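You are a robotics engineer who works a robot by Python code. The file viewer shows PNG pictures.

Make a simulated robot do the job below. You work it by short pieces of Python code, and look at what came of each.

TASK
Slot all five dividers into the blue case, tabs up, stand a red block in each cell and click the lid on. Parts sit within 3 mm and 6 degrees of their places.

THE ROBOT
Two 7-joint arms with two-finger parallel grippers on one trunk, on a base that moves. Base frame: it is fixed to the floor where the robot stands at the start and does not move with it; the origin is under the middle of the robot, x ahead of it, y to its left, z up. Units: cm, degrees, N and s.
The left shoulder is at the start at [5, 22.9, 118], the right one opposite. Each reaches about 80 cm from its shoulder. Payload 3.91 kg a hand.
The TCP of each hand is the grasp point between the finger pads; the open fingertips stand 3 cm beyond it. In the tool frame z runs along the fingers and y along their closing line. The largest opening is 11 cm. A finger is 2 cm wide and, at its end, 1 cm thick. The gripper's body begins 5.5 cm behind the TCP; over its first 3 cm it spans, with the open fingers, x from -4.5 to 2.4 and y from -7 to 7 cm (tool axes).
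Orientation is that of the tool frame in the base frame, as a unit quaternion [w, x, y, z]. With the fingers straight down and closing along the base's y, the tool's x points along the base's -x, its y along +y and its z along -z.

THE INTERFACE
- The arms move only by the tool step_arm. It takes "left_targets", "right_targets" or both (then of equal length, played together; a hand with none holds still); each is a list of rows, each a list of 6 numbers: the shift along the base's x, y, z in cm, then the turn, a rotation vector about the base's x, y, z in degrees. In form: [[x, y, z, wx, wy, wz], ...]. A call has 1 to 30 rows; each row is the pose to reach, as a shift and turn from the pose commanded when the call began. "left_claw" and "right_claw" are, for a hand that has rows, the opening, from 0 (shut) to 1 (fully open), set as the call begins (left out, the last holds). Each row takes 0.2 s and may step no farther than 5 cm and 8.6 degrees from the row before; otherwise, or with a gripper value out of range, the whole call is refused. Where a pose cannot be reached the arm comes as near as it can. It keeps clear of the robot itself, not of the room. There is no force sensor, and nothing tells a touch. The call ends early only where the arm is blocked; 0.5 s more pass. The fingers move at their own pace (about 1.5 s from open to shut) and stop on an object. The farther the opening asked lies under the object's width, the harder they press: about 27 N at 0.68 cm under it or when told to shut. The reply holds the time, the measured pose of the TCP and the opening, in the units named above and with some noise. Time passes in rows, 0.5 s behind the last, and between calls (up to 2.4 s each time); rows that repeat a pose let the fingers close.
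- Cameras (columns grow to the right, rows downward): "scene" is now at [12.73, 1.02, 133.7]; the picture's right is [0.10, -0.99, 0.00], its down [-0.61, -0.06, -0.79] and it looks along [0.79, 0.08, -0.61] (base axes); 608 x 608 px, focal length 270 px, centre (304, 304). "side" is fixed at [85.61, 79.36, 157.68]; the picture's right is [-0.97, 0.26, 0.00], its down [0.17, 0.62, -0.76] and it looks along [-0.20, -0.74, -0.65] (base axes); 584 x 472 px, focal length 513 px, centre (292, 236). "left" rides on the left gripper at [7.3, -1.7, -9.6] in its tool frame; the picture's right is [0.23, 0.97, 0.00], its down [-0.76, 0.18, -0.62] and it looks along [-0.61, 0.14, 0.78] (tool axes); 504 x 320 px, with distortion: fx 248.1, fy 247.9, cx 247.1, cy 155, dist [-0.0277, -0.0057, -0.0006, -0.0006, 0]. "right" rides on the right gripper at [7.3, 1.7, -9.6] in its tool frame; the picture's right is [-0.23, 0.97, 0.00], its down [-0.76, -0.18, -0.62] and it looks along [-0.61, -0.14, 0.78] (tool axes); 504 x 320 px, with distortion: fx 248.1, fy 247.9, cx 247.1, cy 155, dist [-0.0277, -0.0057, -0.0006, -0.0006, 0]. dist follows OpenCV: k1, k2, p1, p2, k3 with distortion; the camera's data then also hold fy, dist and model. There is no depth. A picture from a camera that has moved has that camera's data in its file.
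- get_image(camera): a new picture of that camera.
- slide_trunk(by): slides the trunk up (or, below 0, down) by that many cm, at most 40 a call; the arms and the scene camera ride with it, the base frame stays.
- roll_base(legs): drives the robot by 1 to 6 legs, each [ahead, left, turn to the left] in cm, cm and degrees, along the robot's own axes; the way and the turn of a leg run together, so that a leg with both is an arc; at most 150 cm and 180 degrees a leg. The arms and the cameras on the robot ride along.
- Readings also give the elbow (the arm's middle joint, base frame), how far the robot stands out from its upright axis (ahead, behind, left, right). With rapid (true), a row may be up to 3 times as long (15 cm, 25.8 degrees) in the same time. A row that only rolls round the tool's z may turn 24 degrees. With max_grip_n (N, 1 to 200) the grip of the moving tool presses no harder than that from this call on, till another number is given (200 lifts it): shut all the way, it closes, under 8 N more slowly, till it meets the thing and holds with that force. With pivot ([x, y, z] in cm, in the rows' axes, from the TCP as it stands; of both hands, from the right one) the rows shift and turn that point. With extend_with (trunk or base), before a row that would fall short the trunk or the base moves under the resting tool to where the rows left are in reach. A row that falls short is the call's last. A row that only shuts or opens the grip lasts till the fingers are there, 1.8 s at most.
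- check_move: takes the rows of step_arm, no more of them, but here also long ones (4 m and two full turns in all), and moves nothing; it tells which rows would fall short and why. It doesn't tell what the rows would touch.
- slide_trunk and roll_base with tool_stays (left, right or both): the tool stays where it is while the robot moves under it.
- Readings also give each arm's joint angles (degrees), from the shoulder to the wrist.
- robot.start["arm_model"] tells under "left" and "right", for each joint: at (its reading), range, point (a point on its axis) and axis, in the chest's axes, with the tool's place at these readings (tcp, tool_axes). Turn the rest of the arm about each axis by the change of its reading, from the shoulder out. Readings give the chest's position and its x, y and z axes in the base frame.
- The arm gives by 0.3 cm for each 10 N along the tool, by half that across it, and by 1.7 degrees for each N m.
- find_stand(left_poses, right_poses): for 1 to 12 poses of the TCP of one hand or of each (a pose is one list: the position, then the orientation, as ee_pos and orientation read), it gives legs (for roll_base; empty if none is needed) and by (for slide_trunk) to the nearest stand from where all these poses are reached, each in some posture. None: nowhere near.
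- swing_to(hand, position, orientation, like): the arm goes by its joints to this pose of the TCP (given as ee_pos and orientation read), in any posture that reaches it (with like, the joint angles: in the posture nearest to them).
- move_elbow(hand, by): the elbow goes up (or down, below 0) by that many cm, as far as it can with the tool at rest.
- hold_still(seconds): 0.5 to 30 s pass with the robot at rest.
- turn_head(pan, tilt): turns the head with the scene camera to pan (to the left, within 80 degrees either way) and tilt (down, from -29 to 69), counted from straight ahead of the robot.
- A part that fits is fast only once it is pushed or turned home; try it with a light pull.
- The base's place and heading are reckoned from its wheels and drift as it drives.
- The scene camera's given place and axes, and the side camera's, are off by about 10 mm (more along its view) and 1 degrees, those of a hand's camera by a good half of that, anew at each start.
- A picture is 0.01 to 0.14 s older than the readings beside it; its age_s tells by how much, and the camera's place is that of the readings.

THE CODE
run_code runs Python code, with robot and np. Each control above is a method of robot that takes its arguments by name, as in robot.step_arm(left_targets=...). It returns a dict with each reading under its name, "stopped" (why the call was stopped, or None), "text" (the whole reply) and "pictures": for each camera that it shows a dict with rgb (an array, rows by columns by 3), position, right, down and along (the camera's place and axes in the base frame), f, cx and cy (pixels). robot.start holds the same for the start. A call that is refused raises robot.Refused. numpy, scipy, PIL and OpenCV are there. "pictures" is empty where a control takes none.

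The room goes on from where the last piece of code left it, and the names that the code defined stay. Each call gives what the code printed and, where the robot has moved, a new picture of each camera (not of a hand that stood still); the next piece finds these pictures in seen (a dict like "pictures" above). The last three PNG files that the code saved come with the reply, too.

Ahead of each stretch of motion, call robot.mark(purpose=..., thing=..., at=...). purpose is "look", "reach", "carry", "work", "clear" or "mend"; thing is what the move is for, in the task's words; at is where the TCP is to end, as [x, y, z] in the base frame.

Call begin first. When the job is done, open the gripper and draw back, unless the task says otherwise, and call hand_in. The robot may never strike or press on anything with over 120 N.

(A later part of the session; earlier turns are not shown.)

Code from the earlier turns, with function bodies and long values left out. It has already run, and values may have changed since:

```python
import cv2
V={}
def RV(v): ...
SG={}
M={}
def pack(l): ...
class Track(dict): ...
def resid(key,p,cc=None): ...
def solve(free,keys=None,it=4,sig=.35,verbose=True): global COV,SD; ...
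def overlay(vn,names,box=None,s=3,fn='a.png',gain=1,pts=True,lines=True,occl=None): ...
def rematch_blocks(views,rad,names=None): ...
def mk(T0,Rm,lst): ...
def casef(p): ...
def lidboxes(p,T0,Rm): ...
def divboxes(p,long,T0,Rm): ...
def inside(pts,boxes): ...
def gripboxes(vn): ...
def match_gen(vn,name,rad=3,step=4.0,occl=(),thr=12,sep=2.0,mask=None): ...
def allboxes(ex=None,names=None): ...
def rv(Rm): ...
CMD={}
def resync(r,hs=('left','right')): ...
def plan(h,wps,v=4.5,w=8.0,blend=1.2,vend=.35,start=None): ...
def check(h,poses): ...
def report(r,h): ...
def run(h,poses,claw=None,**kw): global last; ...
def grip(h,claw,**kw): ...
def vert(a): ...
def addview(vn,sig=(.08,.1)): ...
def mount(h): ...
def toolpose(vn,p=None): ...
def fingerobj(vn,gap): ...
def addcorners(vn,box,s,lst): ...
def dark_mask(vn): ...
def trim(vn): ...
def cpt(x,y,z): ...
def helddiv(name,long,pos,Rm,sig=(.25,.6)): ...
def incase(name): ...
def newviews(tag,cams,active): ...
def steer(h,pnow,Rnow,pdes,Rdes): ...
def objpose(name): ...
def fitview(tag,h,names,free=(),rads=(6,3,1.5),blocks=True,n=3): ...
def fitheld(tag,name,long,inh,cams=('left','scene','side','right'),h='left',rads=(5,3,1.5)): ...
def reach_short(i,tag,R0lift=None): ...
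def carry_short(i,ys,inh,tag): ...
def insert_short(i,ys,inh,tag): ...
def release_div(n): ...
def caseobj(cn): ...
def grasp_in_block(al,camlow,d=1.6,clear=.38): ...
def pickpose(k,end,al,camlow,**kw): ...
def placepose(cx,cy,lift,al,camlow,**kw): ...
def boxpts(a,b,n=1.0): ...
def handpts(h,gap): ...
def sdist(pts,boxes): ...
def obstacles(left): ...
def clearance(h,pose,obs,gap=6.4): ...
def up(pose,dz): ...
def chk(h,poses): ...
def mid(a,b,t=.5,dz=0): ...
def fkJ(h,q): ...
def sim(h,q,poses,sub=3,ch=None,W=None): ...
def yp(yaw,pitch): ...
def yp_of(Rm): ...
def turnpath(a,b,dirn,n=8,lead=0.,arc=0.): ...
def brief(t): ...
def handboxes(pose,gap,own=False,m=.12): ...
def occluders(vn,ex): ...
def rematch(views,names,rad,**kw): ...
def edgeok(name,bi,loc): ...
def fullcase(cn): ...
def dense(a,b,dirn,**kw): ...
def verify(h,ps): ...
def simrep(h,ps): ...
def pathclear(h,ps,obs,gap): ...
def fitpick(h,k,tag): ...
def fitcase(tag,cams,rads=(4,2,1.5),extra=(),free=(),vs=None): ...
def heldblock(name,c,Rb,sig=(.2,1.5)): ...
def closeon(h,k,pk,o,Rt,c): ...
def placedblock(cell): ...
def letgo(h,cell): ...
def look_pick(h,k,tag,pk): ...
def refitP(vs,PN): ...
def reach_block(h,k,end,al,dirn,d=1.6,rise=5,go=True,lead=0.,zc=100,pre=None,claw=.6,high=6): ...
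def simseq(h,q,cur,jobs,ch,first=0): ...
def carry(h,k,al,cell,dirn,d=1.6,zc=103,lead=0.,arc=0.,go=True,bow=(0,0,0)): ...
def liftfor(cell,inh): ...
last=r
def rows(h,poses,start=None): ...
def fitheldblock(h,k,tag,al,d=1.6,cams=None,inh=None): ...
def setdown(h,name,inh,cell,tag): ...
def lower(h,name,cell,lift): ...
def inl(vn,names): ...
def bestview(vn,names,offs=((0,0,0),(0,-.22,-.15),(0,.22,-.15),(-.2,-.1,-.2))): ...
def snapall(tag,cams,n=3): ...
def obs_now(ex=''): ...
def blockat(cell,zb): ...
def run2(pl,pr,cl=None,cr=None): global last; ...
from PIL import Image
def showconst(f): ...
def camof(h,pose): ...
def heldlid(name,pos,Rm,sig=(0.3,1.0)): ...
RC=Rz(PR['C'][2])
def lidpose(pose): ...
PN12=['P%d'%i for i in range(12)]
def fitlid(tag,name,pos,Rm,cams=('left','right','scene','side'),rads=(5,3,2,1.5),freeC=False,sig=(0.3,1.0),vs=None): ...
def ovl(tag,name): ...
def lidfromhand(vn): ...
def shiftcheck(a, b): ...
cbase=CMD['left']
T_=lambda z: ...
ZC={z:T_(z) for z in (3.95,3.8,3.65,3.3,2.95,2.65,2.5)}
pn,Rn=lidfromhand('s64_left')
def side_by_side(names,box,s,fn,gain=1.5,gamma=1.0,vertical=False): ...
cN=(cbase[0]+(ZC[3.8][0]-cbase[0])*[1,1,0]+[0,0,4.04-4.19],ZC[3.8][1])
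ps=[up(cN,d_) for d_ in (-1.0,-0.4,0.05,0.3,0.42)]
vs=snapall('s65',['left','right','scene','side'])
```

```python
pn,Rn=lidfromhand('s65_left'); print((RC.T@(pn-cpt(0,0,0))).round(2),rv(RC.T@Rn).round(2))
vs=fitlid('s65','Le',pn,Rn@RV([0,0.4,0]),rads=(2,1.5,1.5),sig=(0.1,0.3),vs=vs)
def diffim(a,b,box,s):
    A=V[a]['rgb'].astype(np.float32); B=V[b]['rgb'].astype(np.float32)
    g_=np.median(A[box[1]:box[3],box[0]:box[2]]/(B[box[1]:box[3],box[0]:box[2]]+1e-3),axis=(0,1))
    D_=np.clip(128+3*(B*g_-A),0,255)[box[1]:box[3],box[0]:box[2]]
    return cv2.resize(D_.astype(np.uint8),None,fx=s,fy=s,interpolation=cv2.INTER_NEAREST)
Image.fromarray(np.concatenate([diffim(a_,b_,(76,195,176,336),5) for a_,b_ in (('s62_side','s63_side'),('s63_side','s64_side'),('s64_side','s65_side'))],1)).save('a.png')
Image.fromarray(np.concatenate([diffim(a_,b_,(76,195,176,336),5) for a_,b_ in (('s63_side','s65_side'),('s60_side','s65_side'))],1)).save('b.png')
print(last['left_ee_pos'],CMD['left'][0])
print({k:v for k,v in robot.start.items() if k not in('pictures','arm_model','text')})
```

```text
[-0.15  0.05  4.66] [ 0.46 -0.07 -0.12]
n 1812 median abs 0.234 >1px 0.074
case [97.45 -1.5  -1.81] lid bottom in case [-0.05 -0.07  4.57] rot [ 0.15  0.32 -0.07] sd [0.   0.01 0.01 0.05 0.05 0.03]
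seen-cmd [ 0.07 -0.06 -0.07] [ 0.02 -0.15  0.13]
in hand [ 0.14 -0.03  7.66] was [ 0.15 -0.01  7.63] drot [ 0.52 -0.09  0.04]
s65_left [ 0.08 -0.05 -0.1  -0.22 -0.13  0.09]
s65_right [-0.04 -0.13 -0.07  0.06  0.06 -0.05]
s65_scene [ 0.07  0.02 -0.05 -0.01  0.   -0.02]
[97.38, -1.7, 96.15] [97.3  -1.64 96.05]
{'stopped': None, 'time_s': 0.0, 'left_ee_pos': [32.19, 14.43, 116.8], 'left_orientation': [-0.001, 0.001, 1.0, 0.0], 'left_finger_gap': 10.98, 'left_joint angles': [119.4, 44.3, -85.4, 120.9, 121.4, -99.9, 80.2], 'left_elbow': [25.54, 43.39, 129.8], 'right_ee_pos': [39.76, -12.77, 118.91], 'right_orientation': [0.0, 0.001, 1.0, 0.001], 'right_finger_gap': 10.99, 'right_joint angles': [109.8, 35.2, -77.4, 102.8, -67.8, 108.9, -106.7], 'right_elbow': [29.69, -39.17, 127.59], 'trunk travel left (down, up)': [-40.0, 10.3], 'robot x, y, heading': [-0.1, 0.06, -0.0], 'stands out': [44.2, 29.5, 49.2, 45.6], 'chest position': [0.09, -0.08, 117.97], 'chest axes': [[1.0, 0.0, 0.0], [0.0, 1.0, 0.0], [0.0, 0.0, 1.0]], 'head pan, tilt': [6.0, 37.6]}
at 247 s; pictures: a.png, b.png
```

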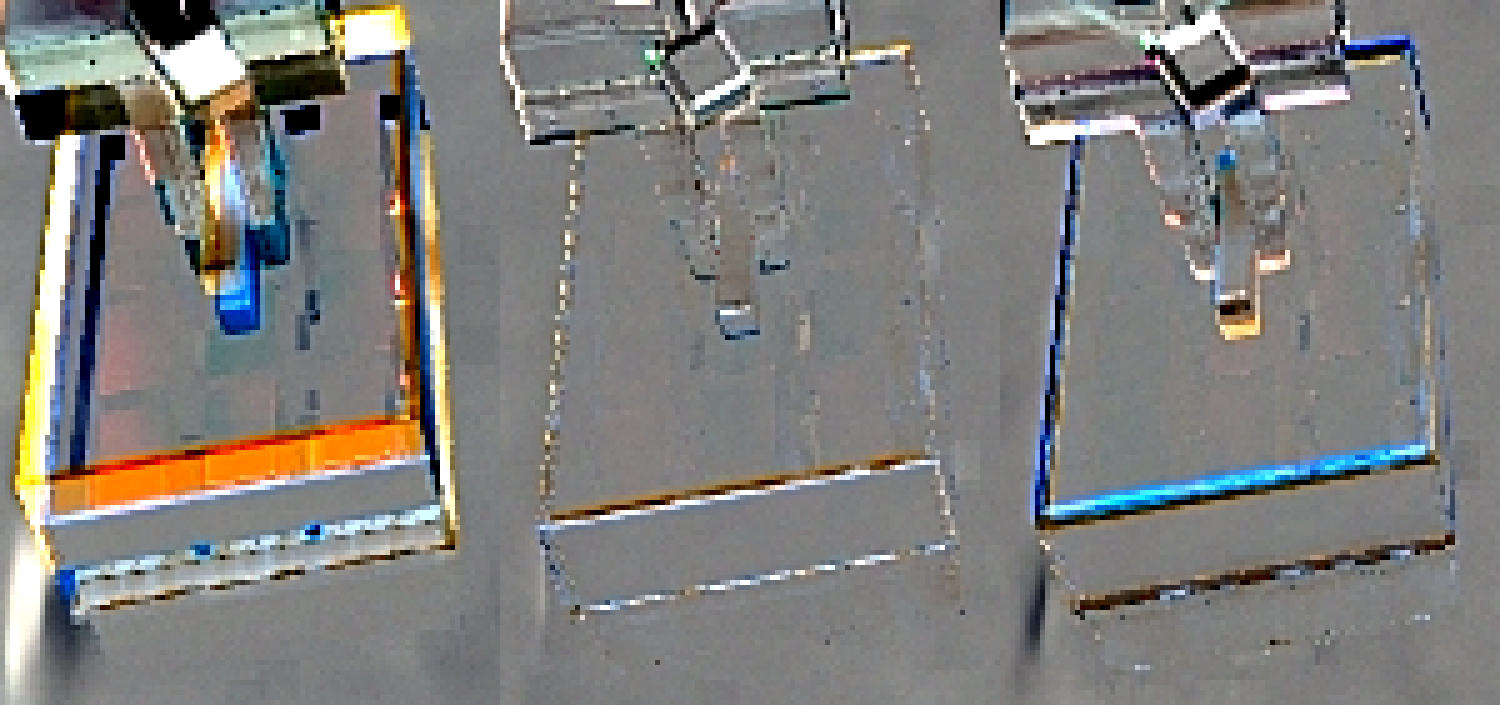

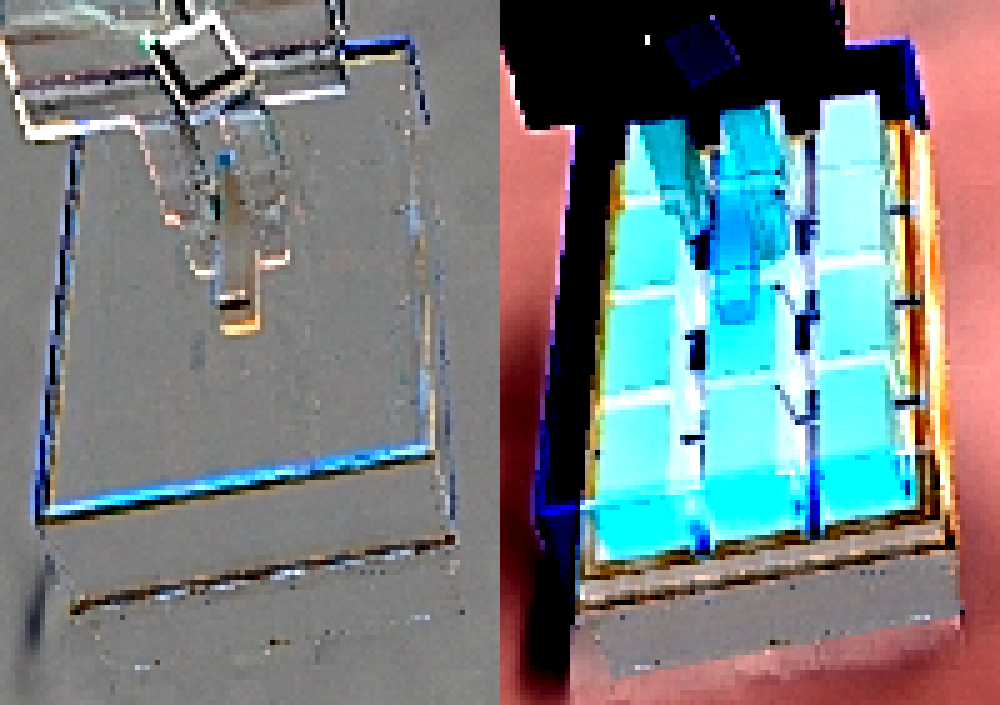

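```python
pn=cpt(-0.05,-0.07,4.57); Rn=RC@RV([0.15,0.07,-0.07])
T_=lambda z: steer('left',pn,Rn,cpt(0,0,z),RC)
ps=[T_(z) for z in (5.0,5.8,6.7,7.3)]
robot.mark(purpose='work',thing='lid',at=[float(x) for x in ps[-1][0]])
r=run('left',ps)
vs=snapall('s66',['left','right','scene','side'])
for v in vs: V[v]['active']=list(V[v]['active'])+['Lf']
o,Rt=toolpose('s65_left'); pe,Re=objpose('Le'); INH=(Rt.T@(pe-o),Rt.T@Re)
print(shiftcheck('s65_left','s66_left'))
pn,Rn=lidfromhand('s66_left'); print((RC.T@(pn-cpt(0,0,0))).round(2),rv(RC.T@Rn).round(2))
vs=fitlid('s66','Lf',pn,Rn,rads=(2.5,2,1.5,1.5),sig=(0.1,0.3),vs=vs)
ovl('s66','Lf')
```

```text
left t 248.3 stop None cmd [97.35 -1.55 98.78] err [ 0.1  -0.04  0.1 ] rot [-0.23  0.    0.15] gap 1.38 q [92.6, 14.3, -94.0, 57.7, 94.1, -88.0, -48.7] chest 117.3
[np.float64(0.29), np.float64(-0.72), np.float64(0.02), np.float64(-0.59), np.float64(0.05), np.float64(-0.43), np.float64(-0.03), np.float64(-0.63)]
[-0.08 -0.1   7.24] [-0.35  0.42  0.13]
n 2059 median abs 0.255 >1px 0.068
case [97.45 -1.5  -1.81] lid bottom in case [-0.08 -0.03  7.32] rot [-0.4   0.27  0.2 ] sd [0.   0.01 0.01 0.05 0.05 0.03]
seen-cmd [ 0.01 -0.03 -0.05] [-0.37 -0.1   0.39]
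in hand [ 0.14 -0.04  7.65] was [ 0.14 -0.03  7.66] drot [-0.01 -0.01  0.06]
s66_left [-0.04  0.09  0.06 -0.04 -0.14  0.13]
s66_right [-0.   -0.08  0.03 -0.06  0.23 -0.05]
s66_scene [ 0.03 -0.   -0.02 -0.02  0.   -0.02]
at 248 s; pictures: scene, left, side, a.png, b.png, c.png
```

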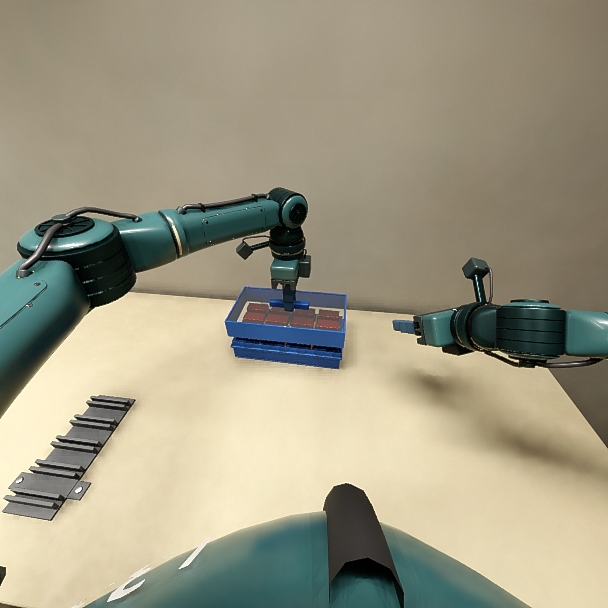

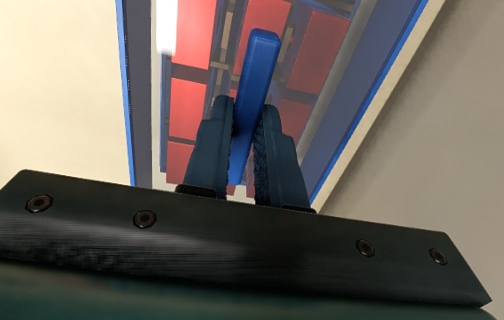

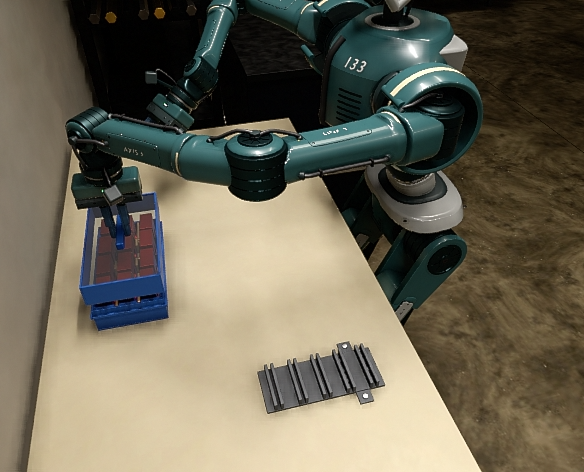

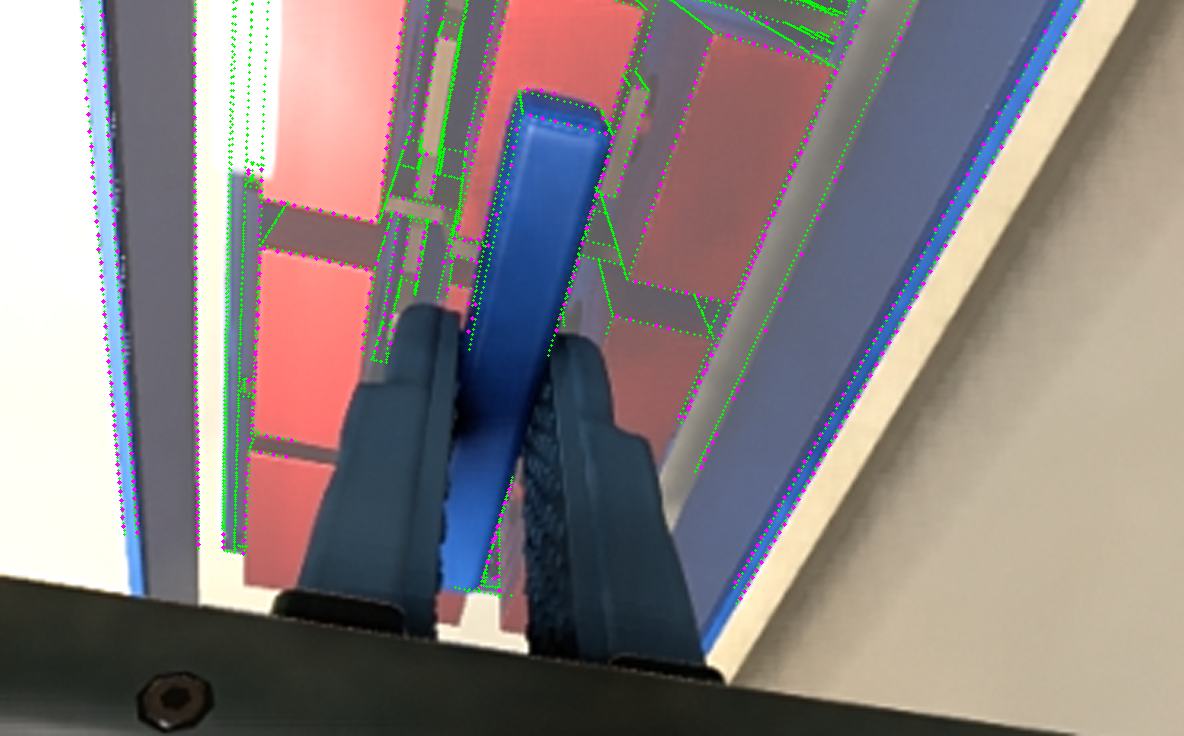

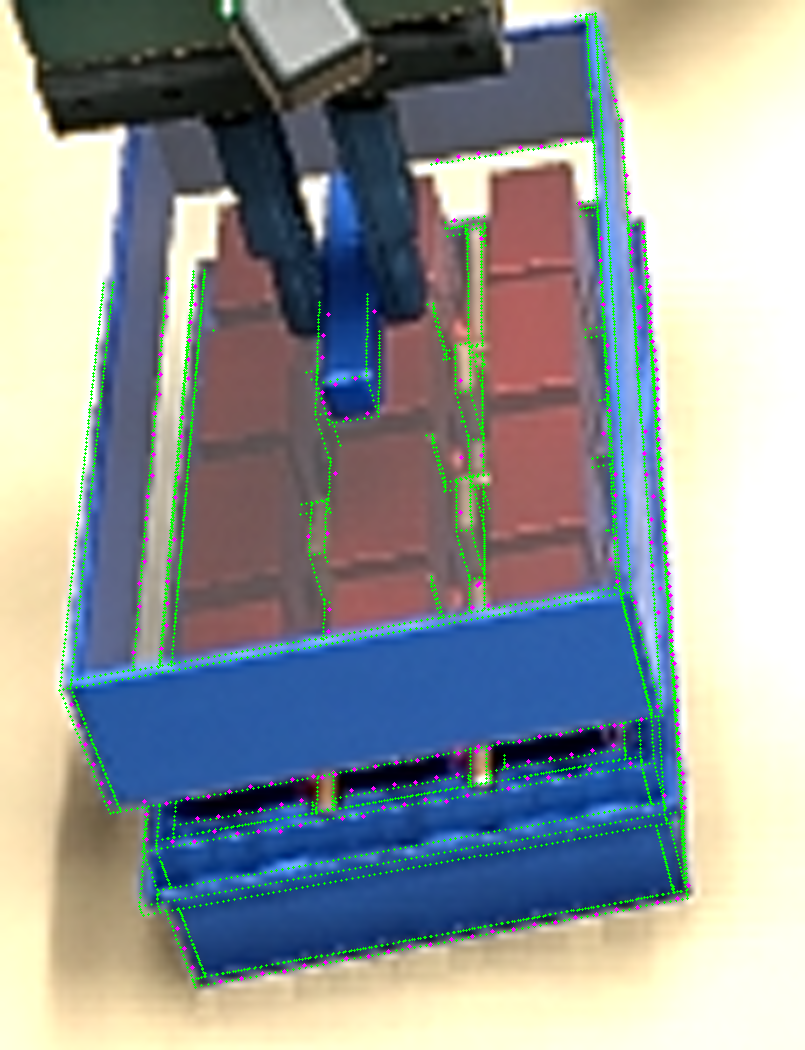

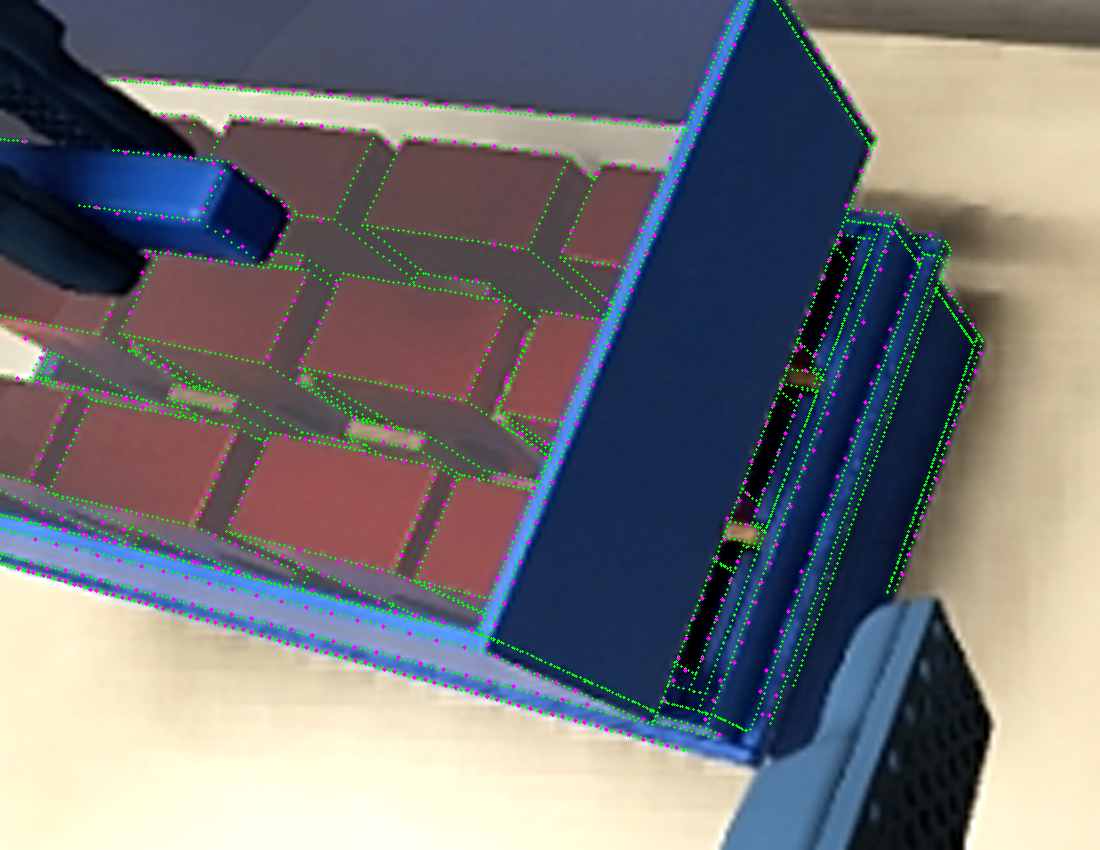

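```python
o,Rt=toolpose('s66_left'); pe,Re=objpose('Lf'); INH=(Rt.T@(pe-o),Rt.T@Re)
def lidcmd(z,bias=(0.10,0.02,-0.13),brot=(-0.24,0,0.2)):
    Rl=RC@RV([0,0.25,0.05])           # what the fit reads for a lid that lies flat on the ledge
    Rt_=Rl@INH[1].T; ot=cpt(-0.01,0.0,z)-Rt_@INH[0]
    return ot-np.array(bias), RV(np.array(brot)).T@Rt_
a_=lidcmd(7.3); print(a_[0]-CMD['left'][0],rv(a_[1]@CMD['left'][1].T))
ps=[lidcmd(z) for z in (6.8,6.05,5.5,5.0,4.5,4.1,3.92)]
robot.mark(purpose='work',thing='lid',at=[float(x) for x in lidcmd(4.04)[0]])
r=run('left',ps)
def meas(tag,name):
    vs=snapall(tag,['left','right','scene','side'])
    for v in vs: V[v]['active']=list(V[v]['active'])+[name]
    SGv=SG['v_'+tag+'_left']
    heldlid(name,*lidfromhand(tag+'_left'))
    # place the hand's camera by the blocks first
    for rad in (4,2):
        rematch([tag+'_left'],PN12,rad,step=4)
        solve(['v_'+tag+'_left'],[k for k in M if k[0]==tag+'_left'],it=3,sig=0.3,verbose=False)
    pn,Rn=lidfromhand(tag+'_left'); print('by hand',(RC.T@(pn-cpt(0,0,0))).round(3),rv(RC.T@Rn).round(2))
    return fitlid(tag,name,pn,Rn,rads=(2,1.5,1.5),sig=(0.1,0.3),vs=vs)
vs=meas('s67','Lg')
def seams(tags):
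    side_by_side([t_+'_right' for t_ in tags],(135,15,205,160),7,'a.png',gain=2.2)
    side_by_side([t_+'_scene' for t_ in tags],(222,320,352,372),8,'b.png',gain=1.6,vertical=True)
    side_by_side([t_+'_side' for t_ in tags],(76,282,176,334),8,'c.png',gain=1.6,vertical=True)
seams(['s63','s64','s67'])
```

```text
[-0.03 -0.08  0.06] [ 0.27 -0.14  0.04]
left t 249.9 stop None cmd [97.32 -1.63 95.45] err [0.14 0.03 0.29] rot [-0.17  0.3   0.11] gap 1.38 q [89.5, 13.7, -94.6, 56.5, 92.2, -85.6, -49.2] chest 117.32
by hand [0.01 0.04 4.18] [0.01 0.52 0.01]
n 1826 median abs 0.236 >1px 0.084
case [97.45 -1.5  -1.81] lid bottom in case [0.01 0.04 4.17] rot [-0.02  0.37  0.11] sd [0.   0.01 0.01 0.05 0.05 0.03]
seen-cmd [0.15 0.06 0.13] [-0.31  0.22  0.19]
in hand [ 0.15 -0.03  7.66] was [ 0.14 -0.04  7.65] drot [-0.1   0.06 -0.07]
s67_left [-0.07 -0.02 -0.1  -0.16 -0.11 -0.  ]
s67_right [-0.05 -0.1  -0.04  0.01  0.09 -0.07]
s67_scene [ 0.1   0.01 -0.03  0.01  0.02 -0.02]
at 250 s; pictures: scene, left, side, a.png, b.png, c.png
```

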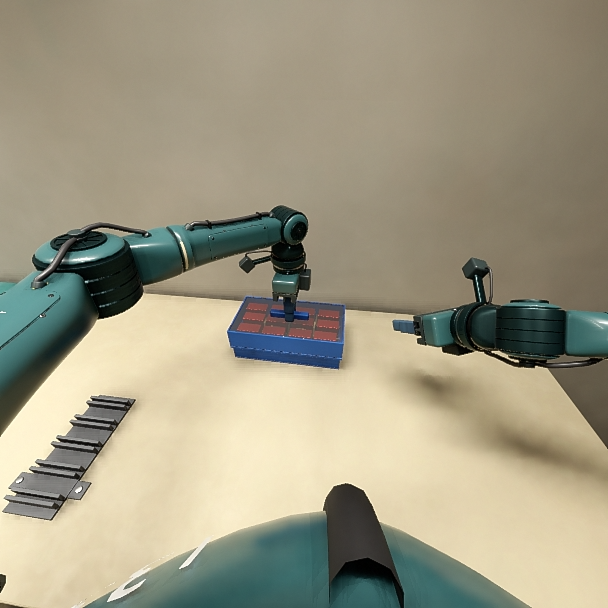

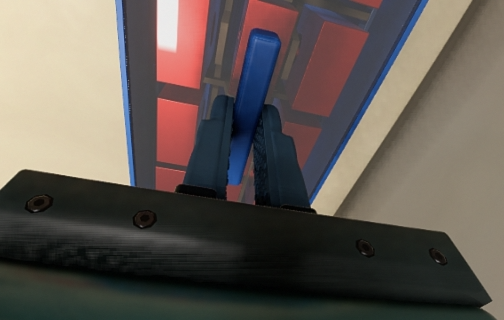

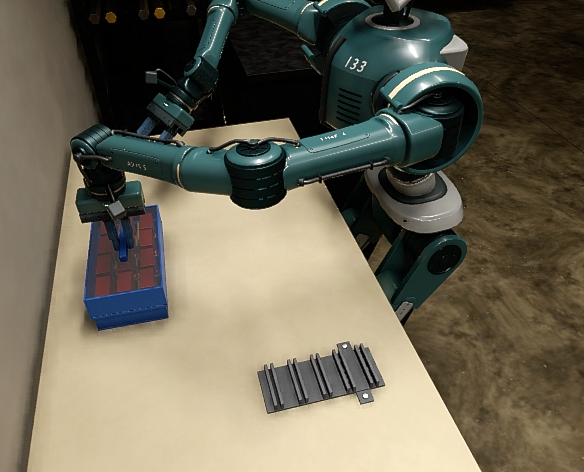

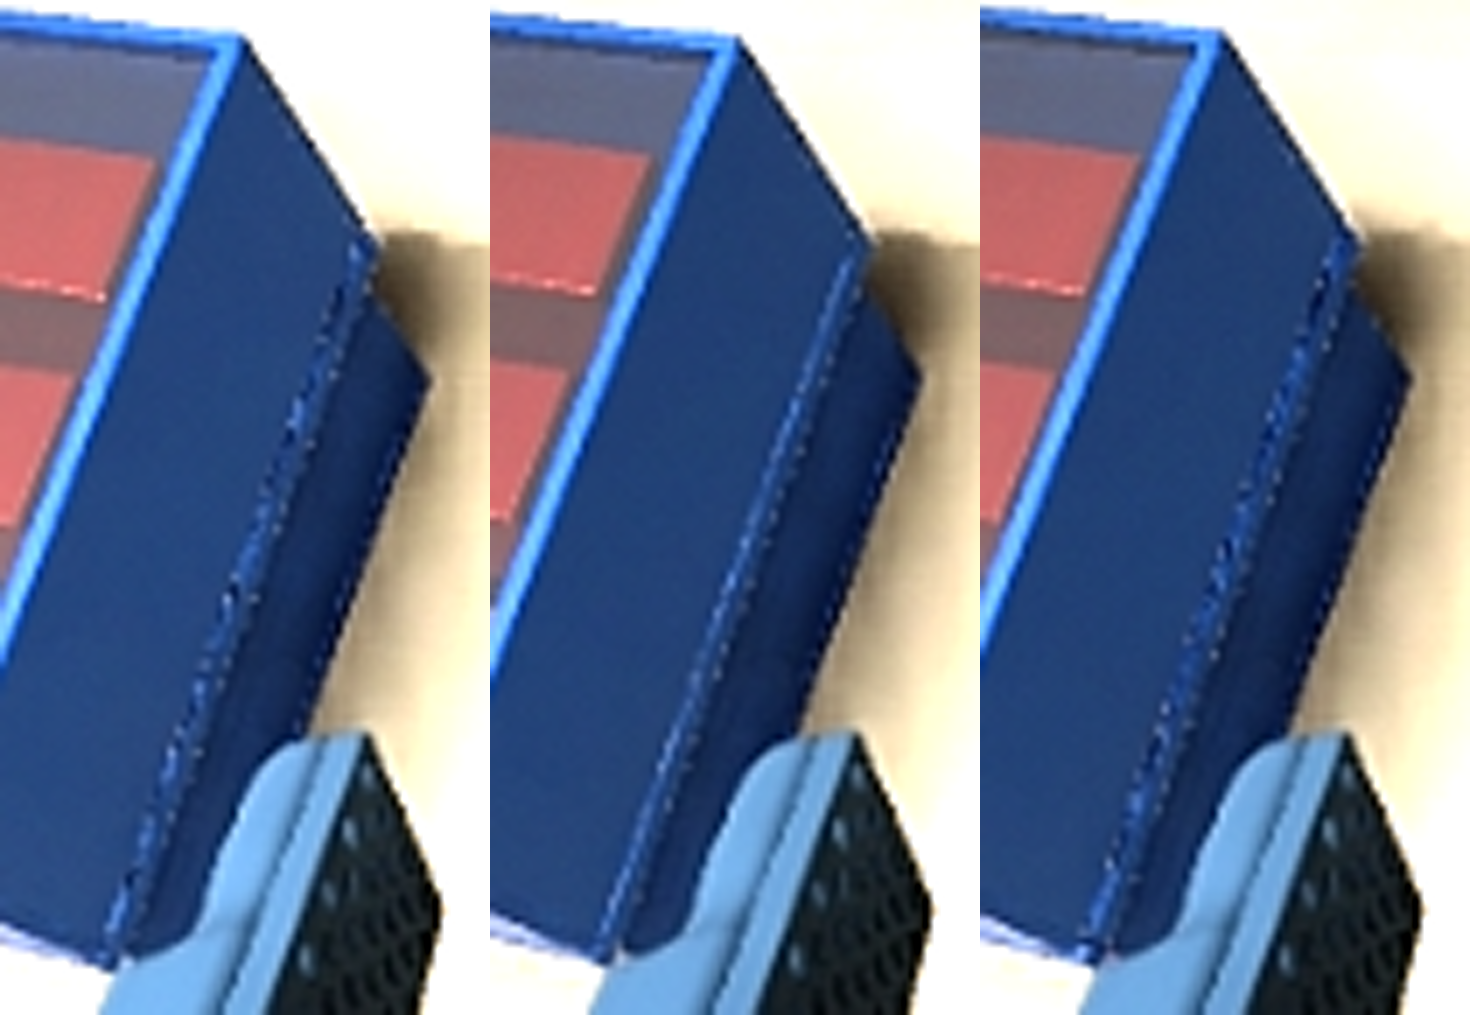

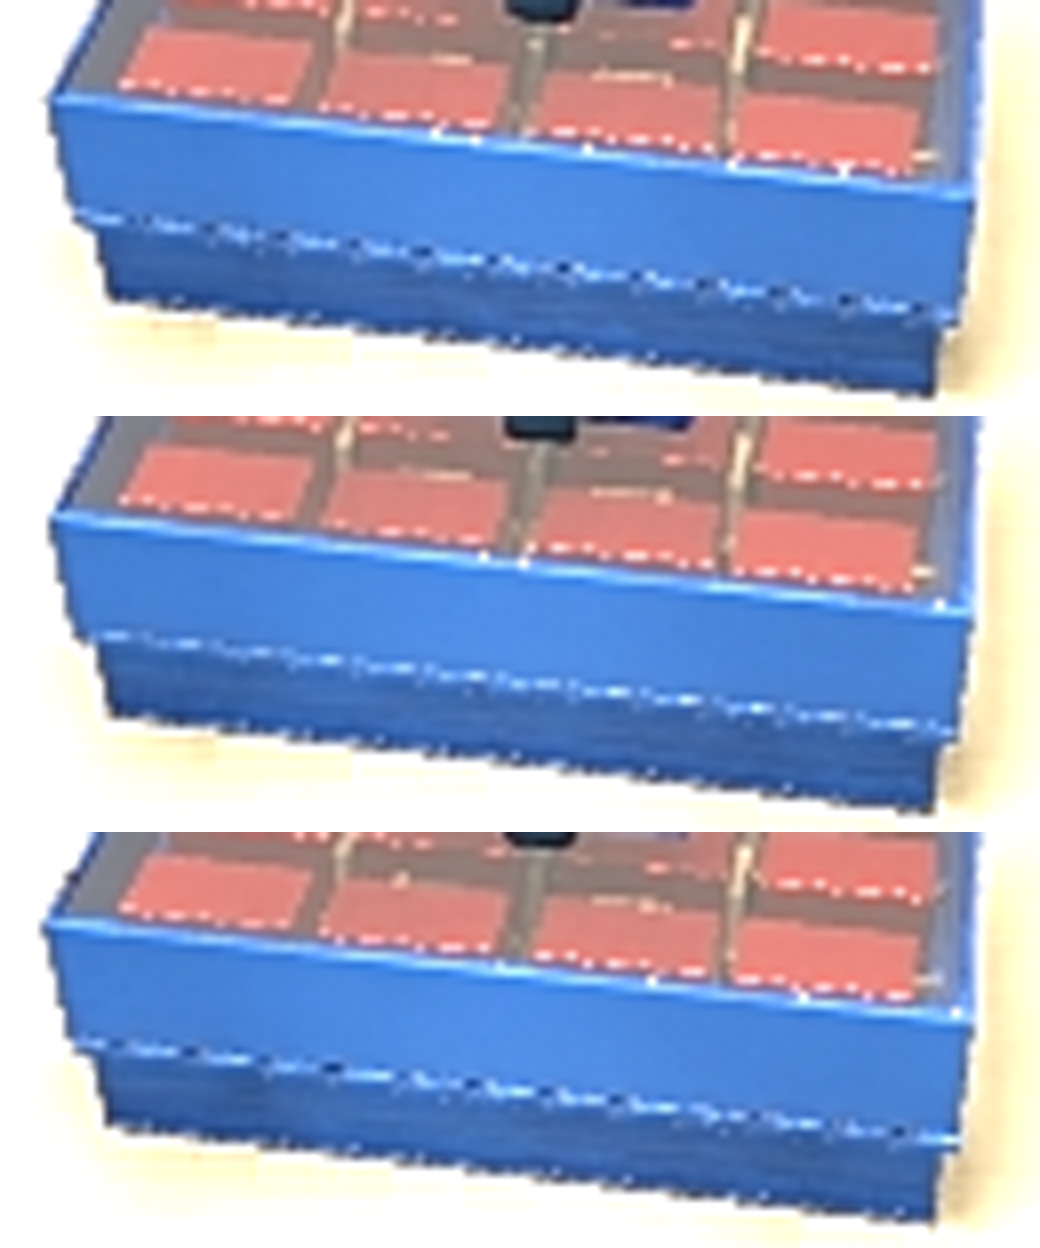

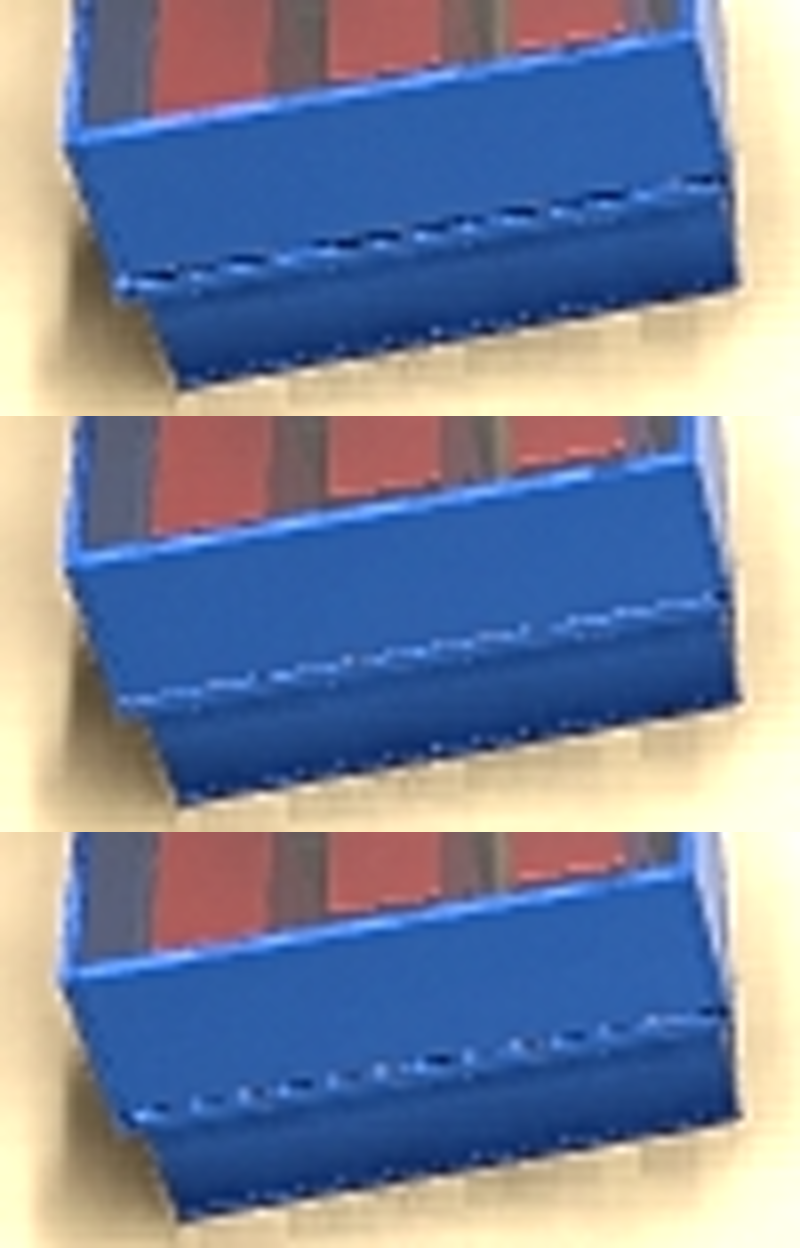

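```python
ps=[lidcmd(z) for z in (3.6,3.2,2.85,2.6,2.5)]
robot.mark(purpose='work',thing='lid',at=[float(x) for x in lidcmd(4.04)[0]])
r=run('left',ps)
vs=meas('s68','Lh')
seams(['s64','s67','s68'])
```

```text
left t 251.2 stop None cmd [97.32 -1.63 94.03] err [0.19 0.02 1.65] rot [-0.1  -0.11  0.12] gap 1.38 q [89.1, 13.5, -94.4, 56.1, 91.7, -85.4, -49.3] chest 117.31
by hand [ 0.01 -0.    4.05] [0.05 0.24 0.01]
n 1803 median abs 0.226 >1px 0.061
case [97.45 -1.5  -1.81] lid bottom in case [-0.01  0.01  4.05] rot [-0.01  0.38  0.11] sd [0.   0.01 0.01 0.05 0.05 0.03]
seen-cmd [0.11 0.02 1.42] [-0.29 -0.08  0.21]
in hand [ 0.15 -0.06  7.65] was [ 0.14 -0.04  7.65] drot [ 0.21  0.04 -0.06]
s68_left [ 0.03  0.08 -0.02 -0.21 -0.13  0.08]
s68_right [-0.05 -0.09 -0.01 -0.   -0.05  0.05]
s68_scene [ 0.1   0.01 -0.03 -0.02  0.02 -0.  ]
at 251 s; pictures: scene, side, a.png, b.png, c.png
```

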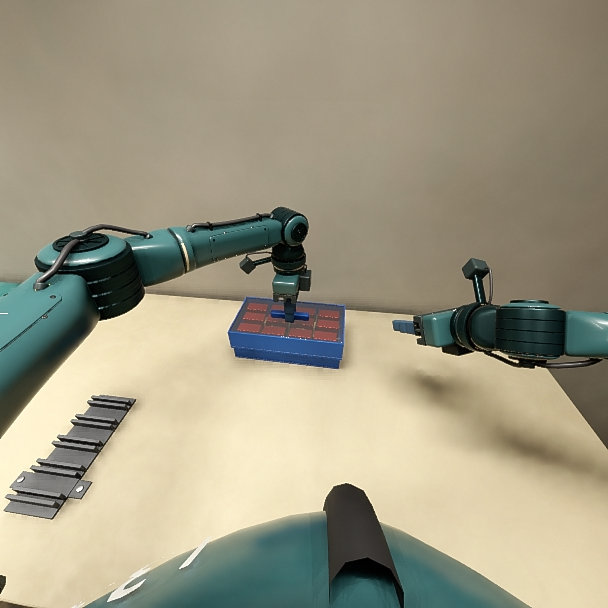

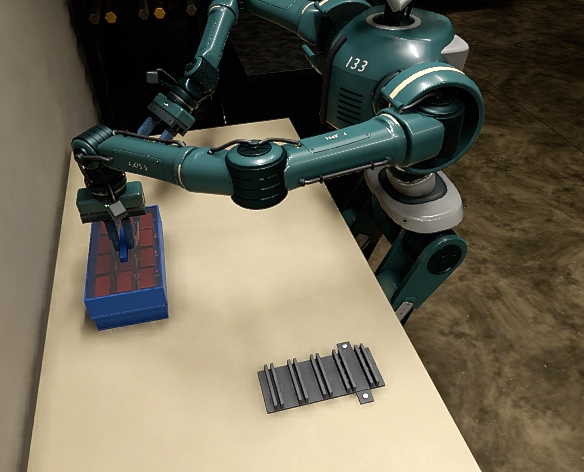

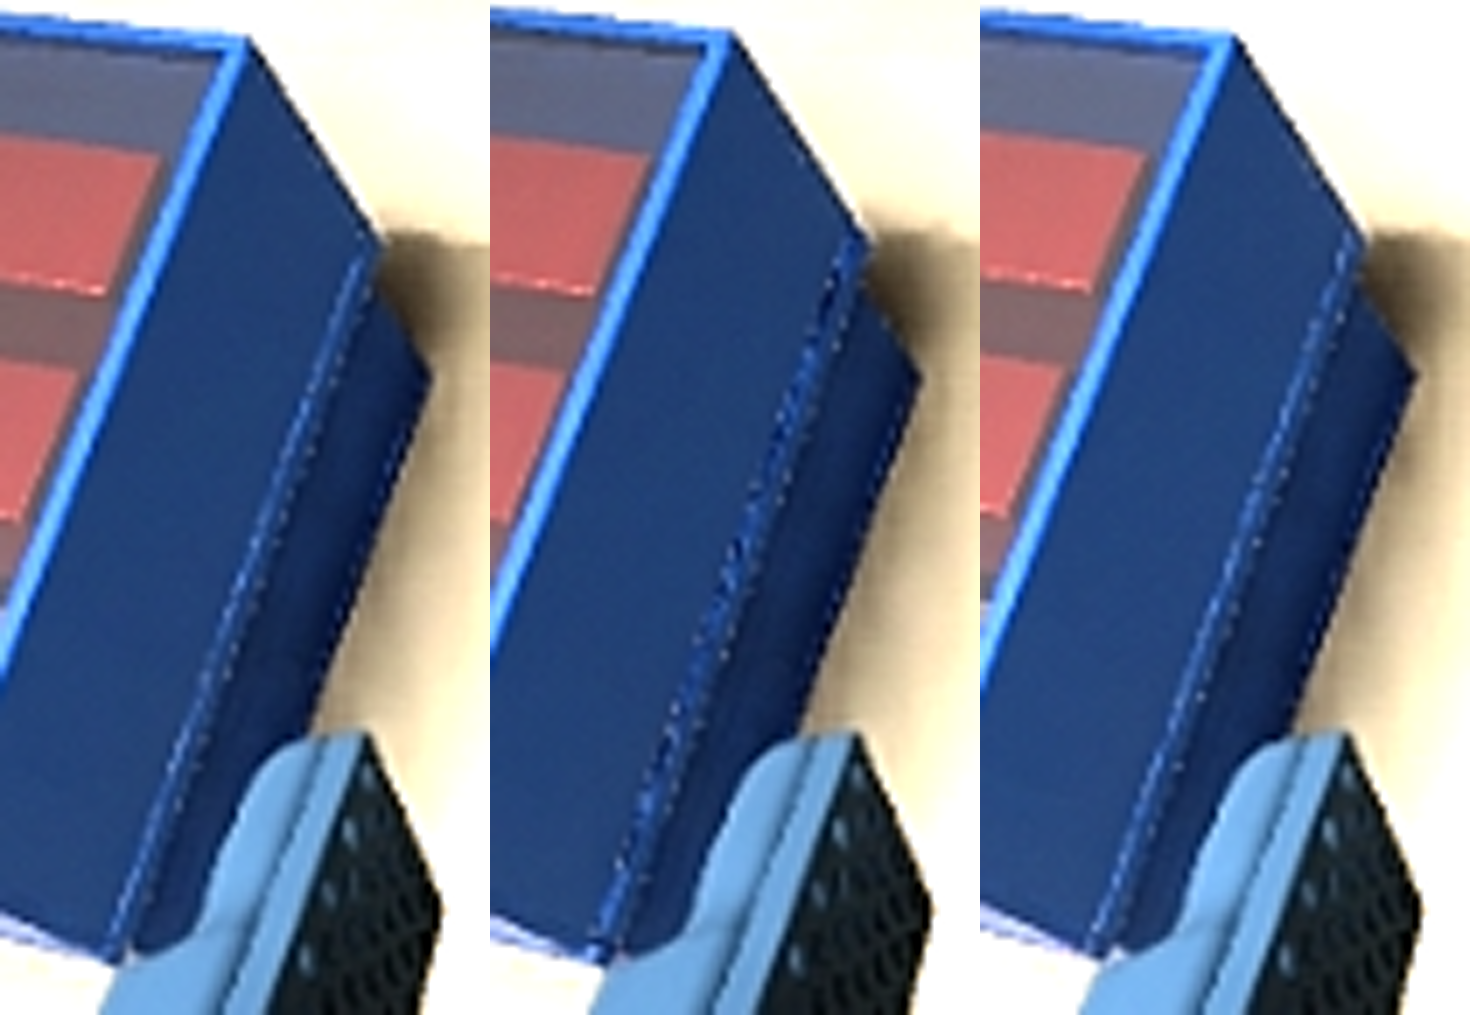

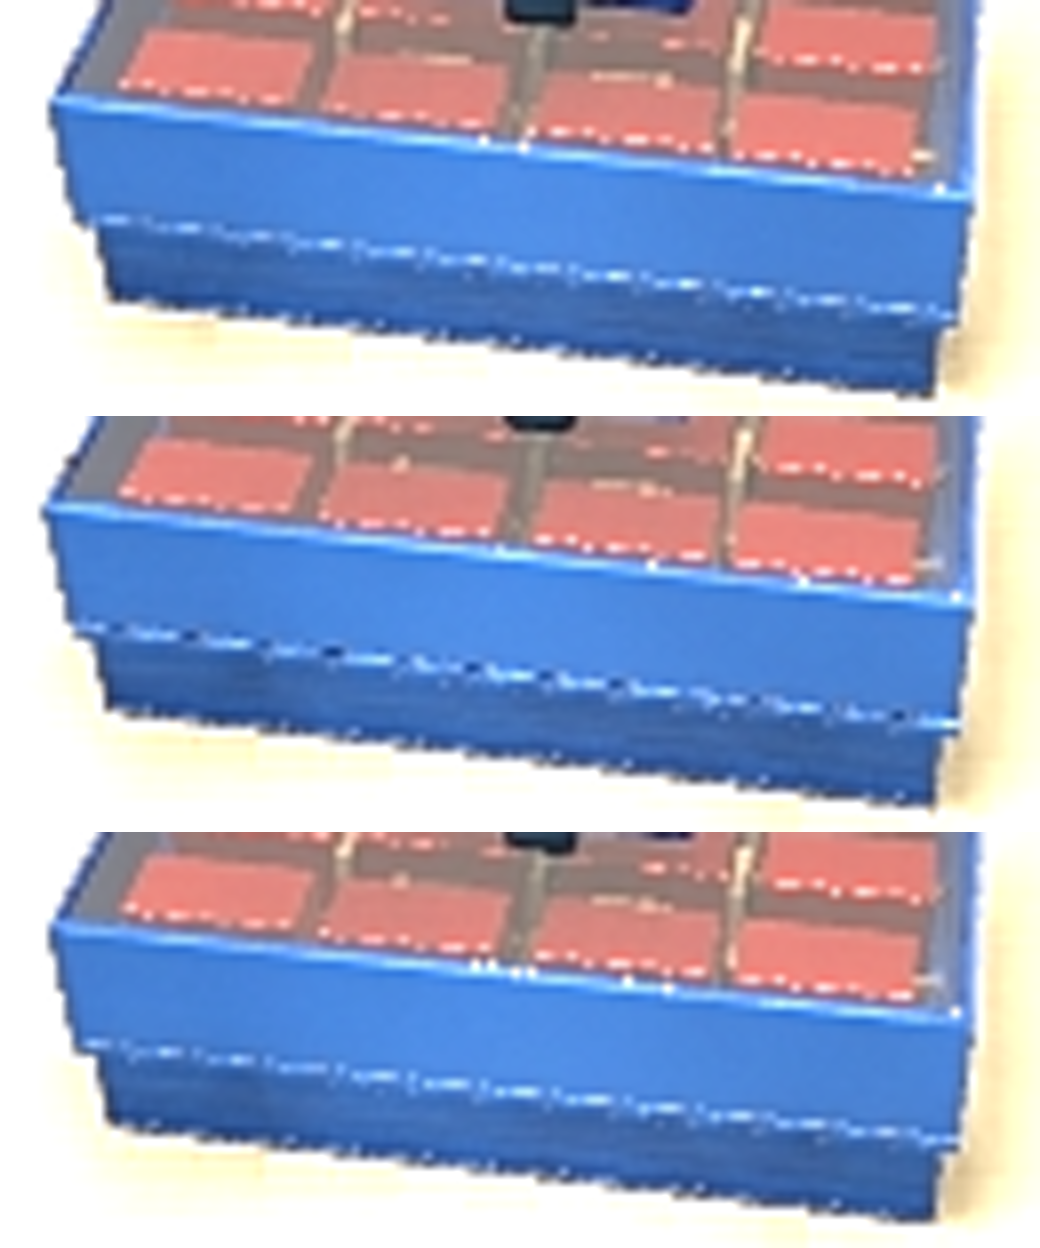

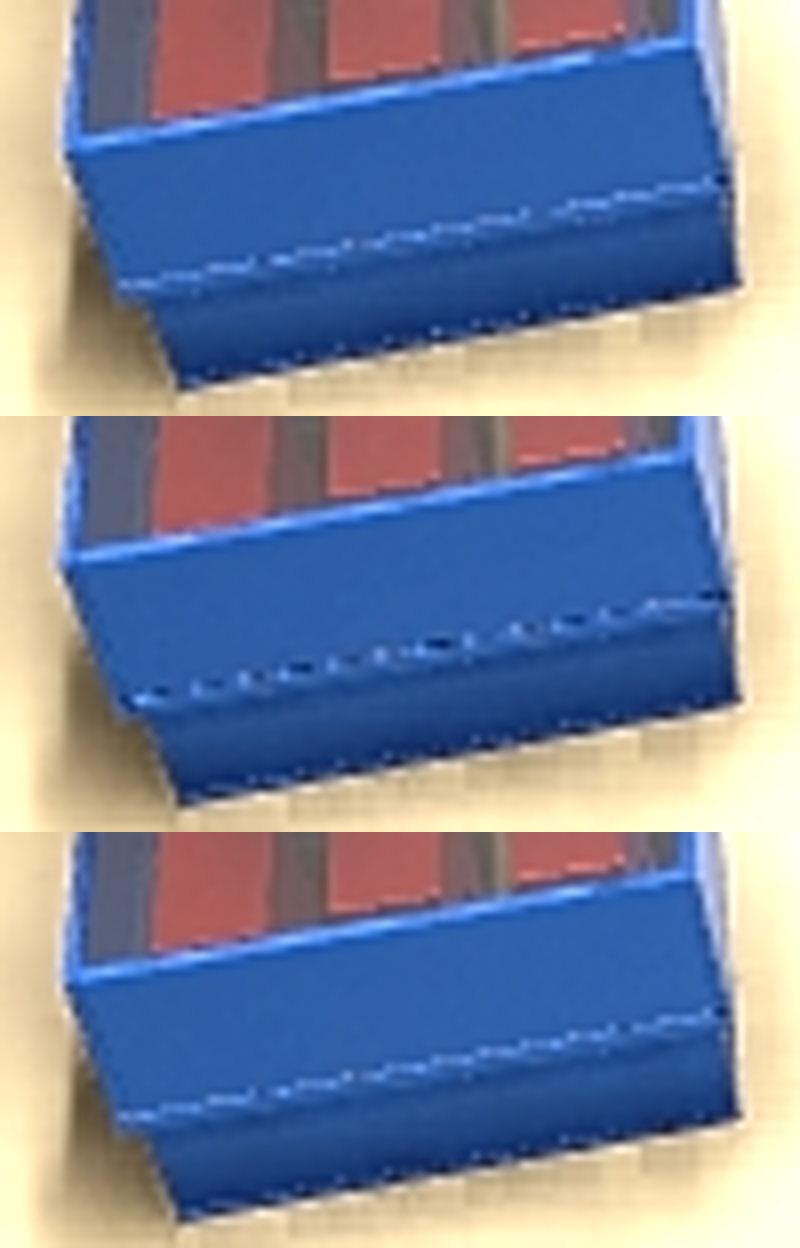

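```python
ps=[lidcmd(z) for z in (2.9,3.35,3.7,3.9,4.01,4.07)]
robot.mark(purpose='work',thing='lid',at=[float(x) for x in ps[-1][0]])
r=run('left',ps)
vs=meas('s69','Li')
seams(['s67','s68','s69'])
```

```text
left t 252.8 stop None cmd [97.32 -1.63 95.6 ] err [0.19 0.01 0.08] rot [-0.1   0.05  0.12] gap 1.38 q [89.2, 13.8, -95.2, 57.0, 92.1, -84.8, -48.7] chest 117.65
by hand [0.01 0.   4.05] [0.06 0.29 0.01]
n 1800 median abs 0.252 >1px 0.077
case [97.45 -1.5  -1.81] lid bottom in case [-0.01 -0.01  4.06] rot [-0.41  0.39  0.03] sd [0.   0.01 0.01 0.06 0.06 0.03]
seen-cmd [ 0.12  0.04 -0.14] [-0.46  0.    0.15]
in hand [ 0.14 -0.05  7.65] was [ 0.14 -0.04  7.65] drot [ 0.15 -0.19 -0.03]
s69_left [ 0.04  0.12 -0.03 -0.39 -0.11  0.03]
s69_right [-0.03 -0.16  0.03  0.17  0.02  0.  ]
s69_scene [ 0.1   0.   -0.02 -0.02  0.02  0.  ]
at 253 s; pictures: scene, side, a.png, b.png, c.png
```

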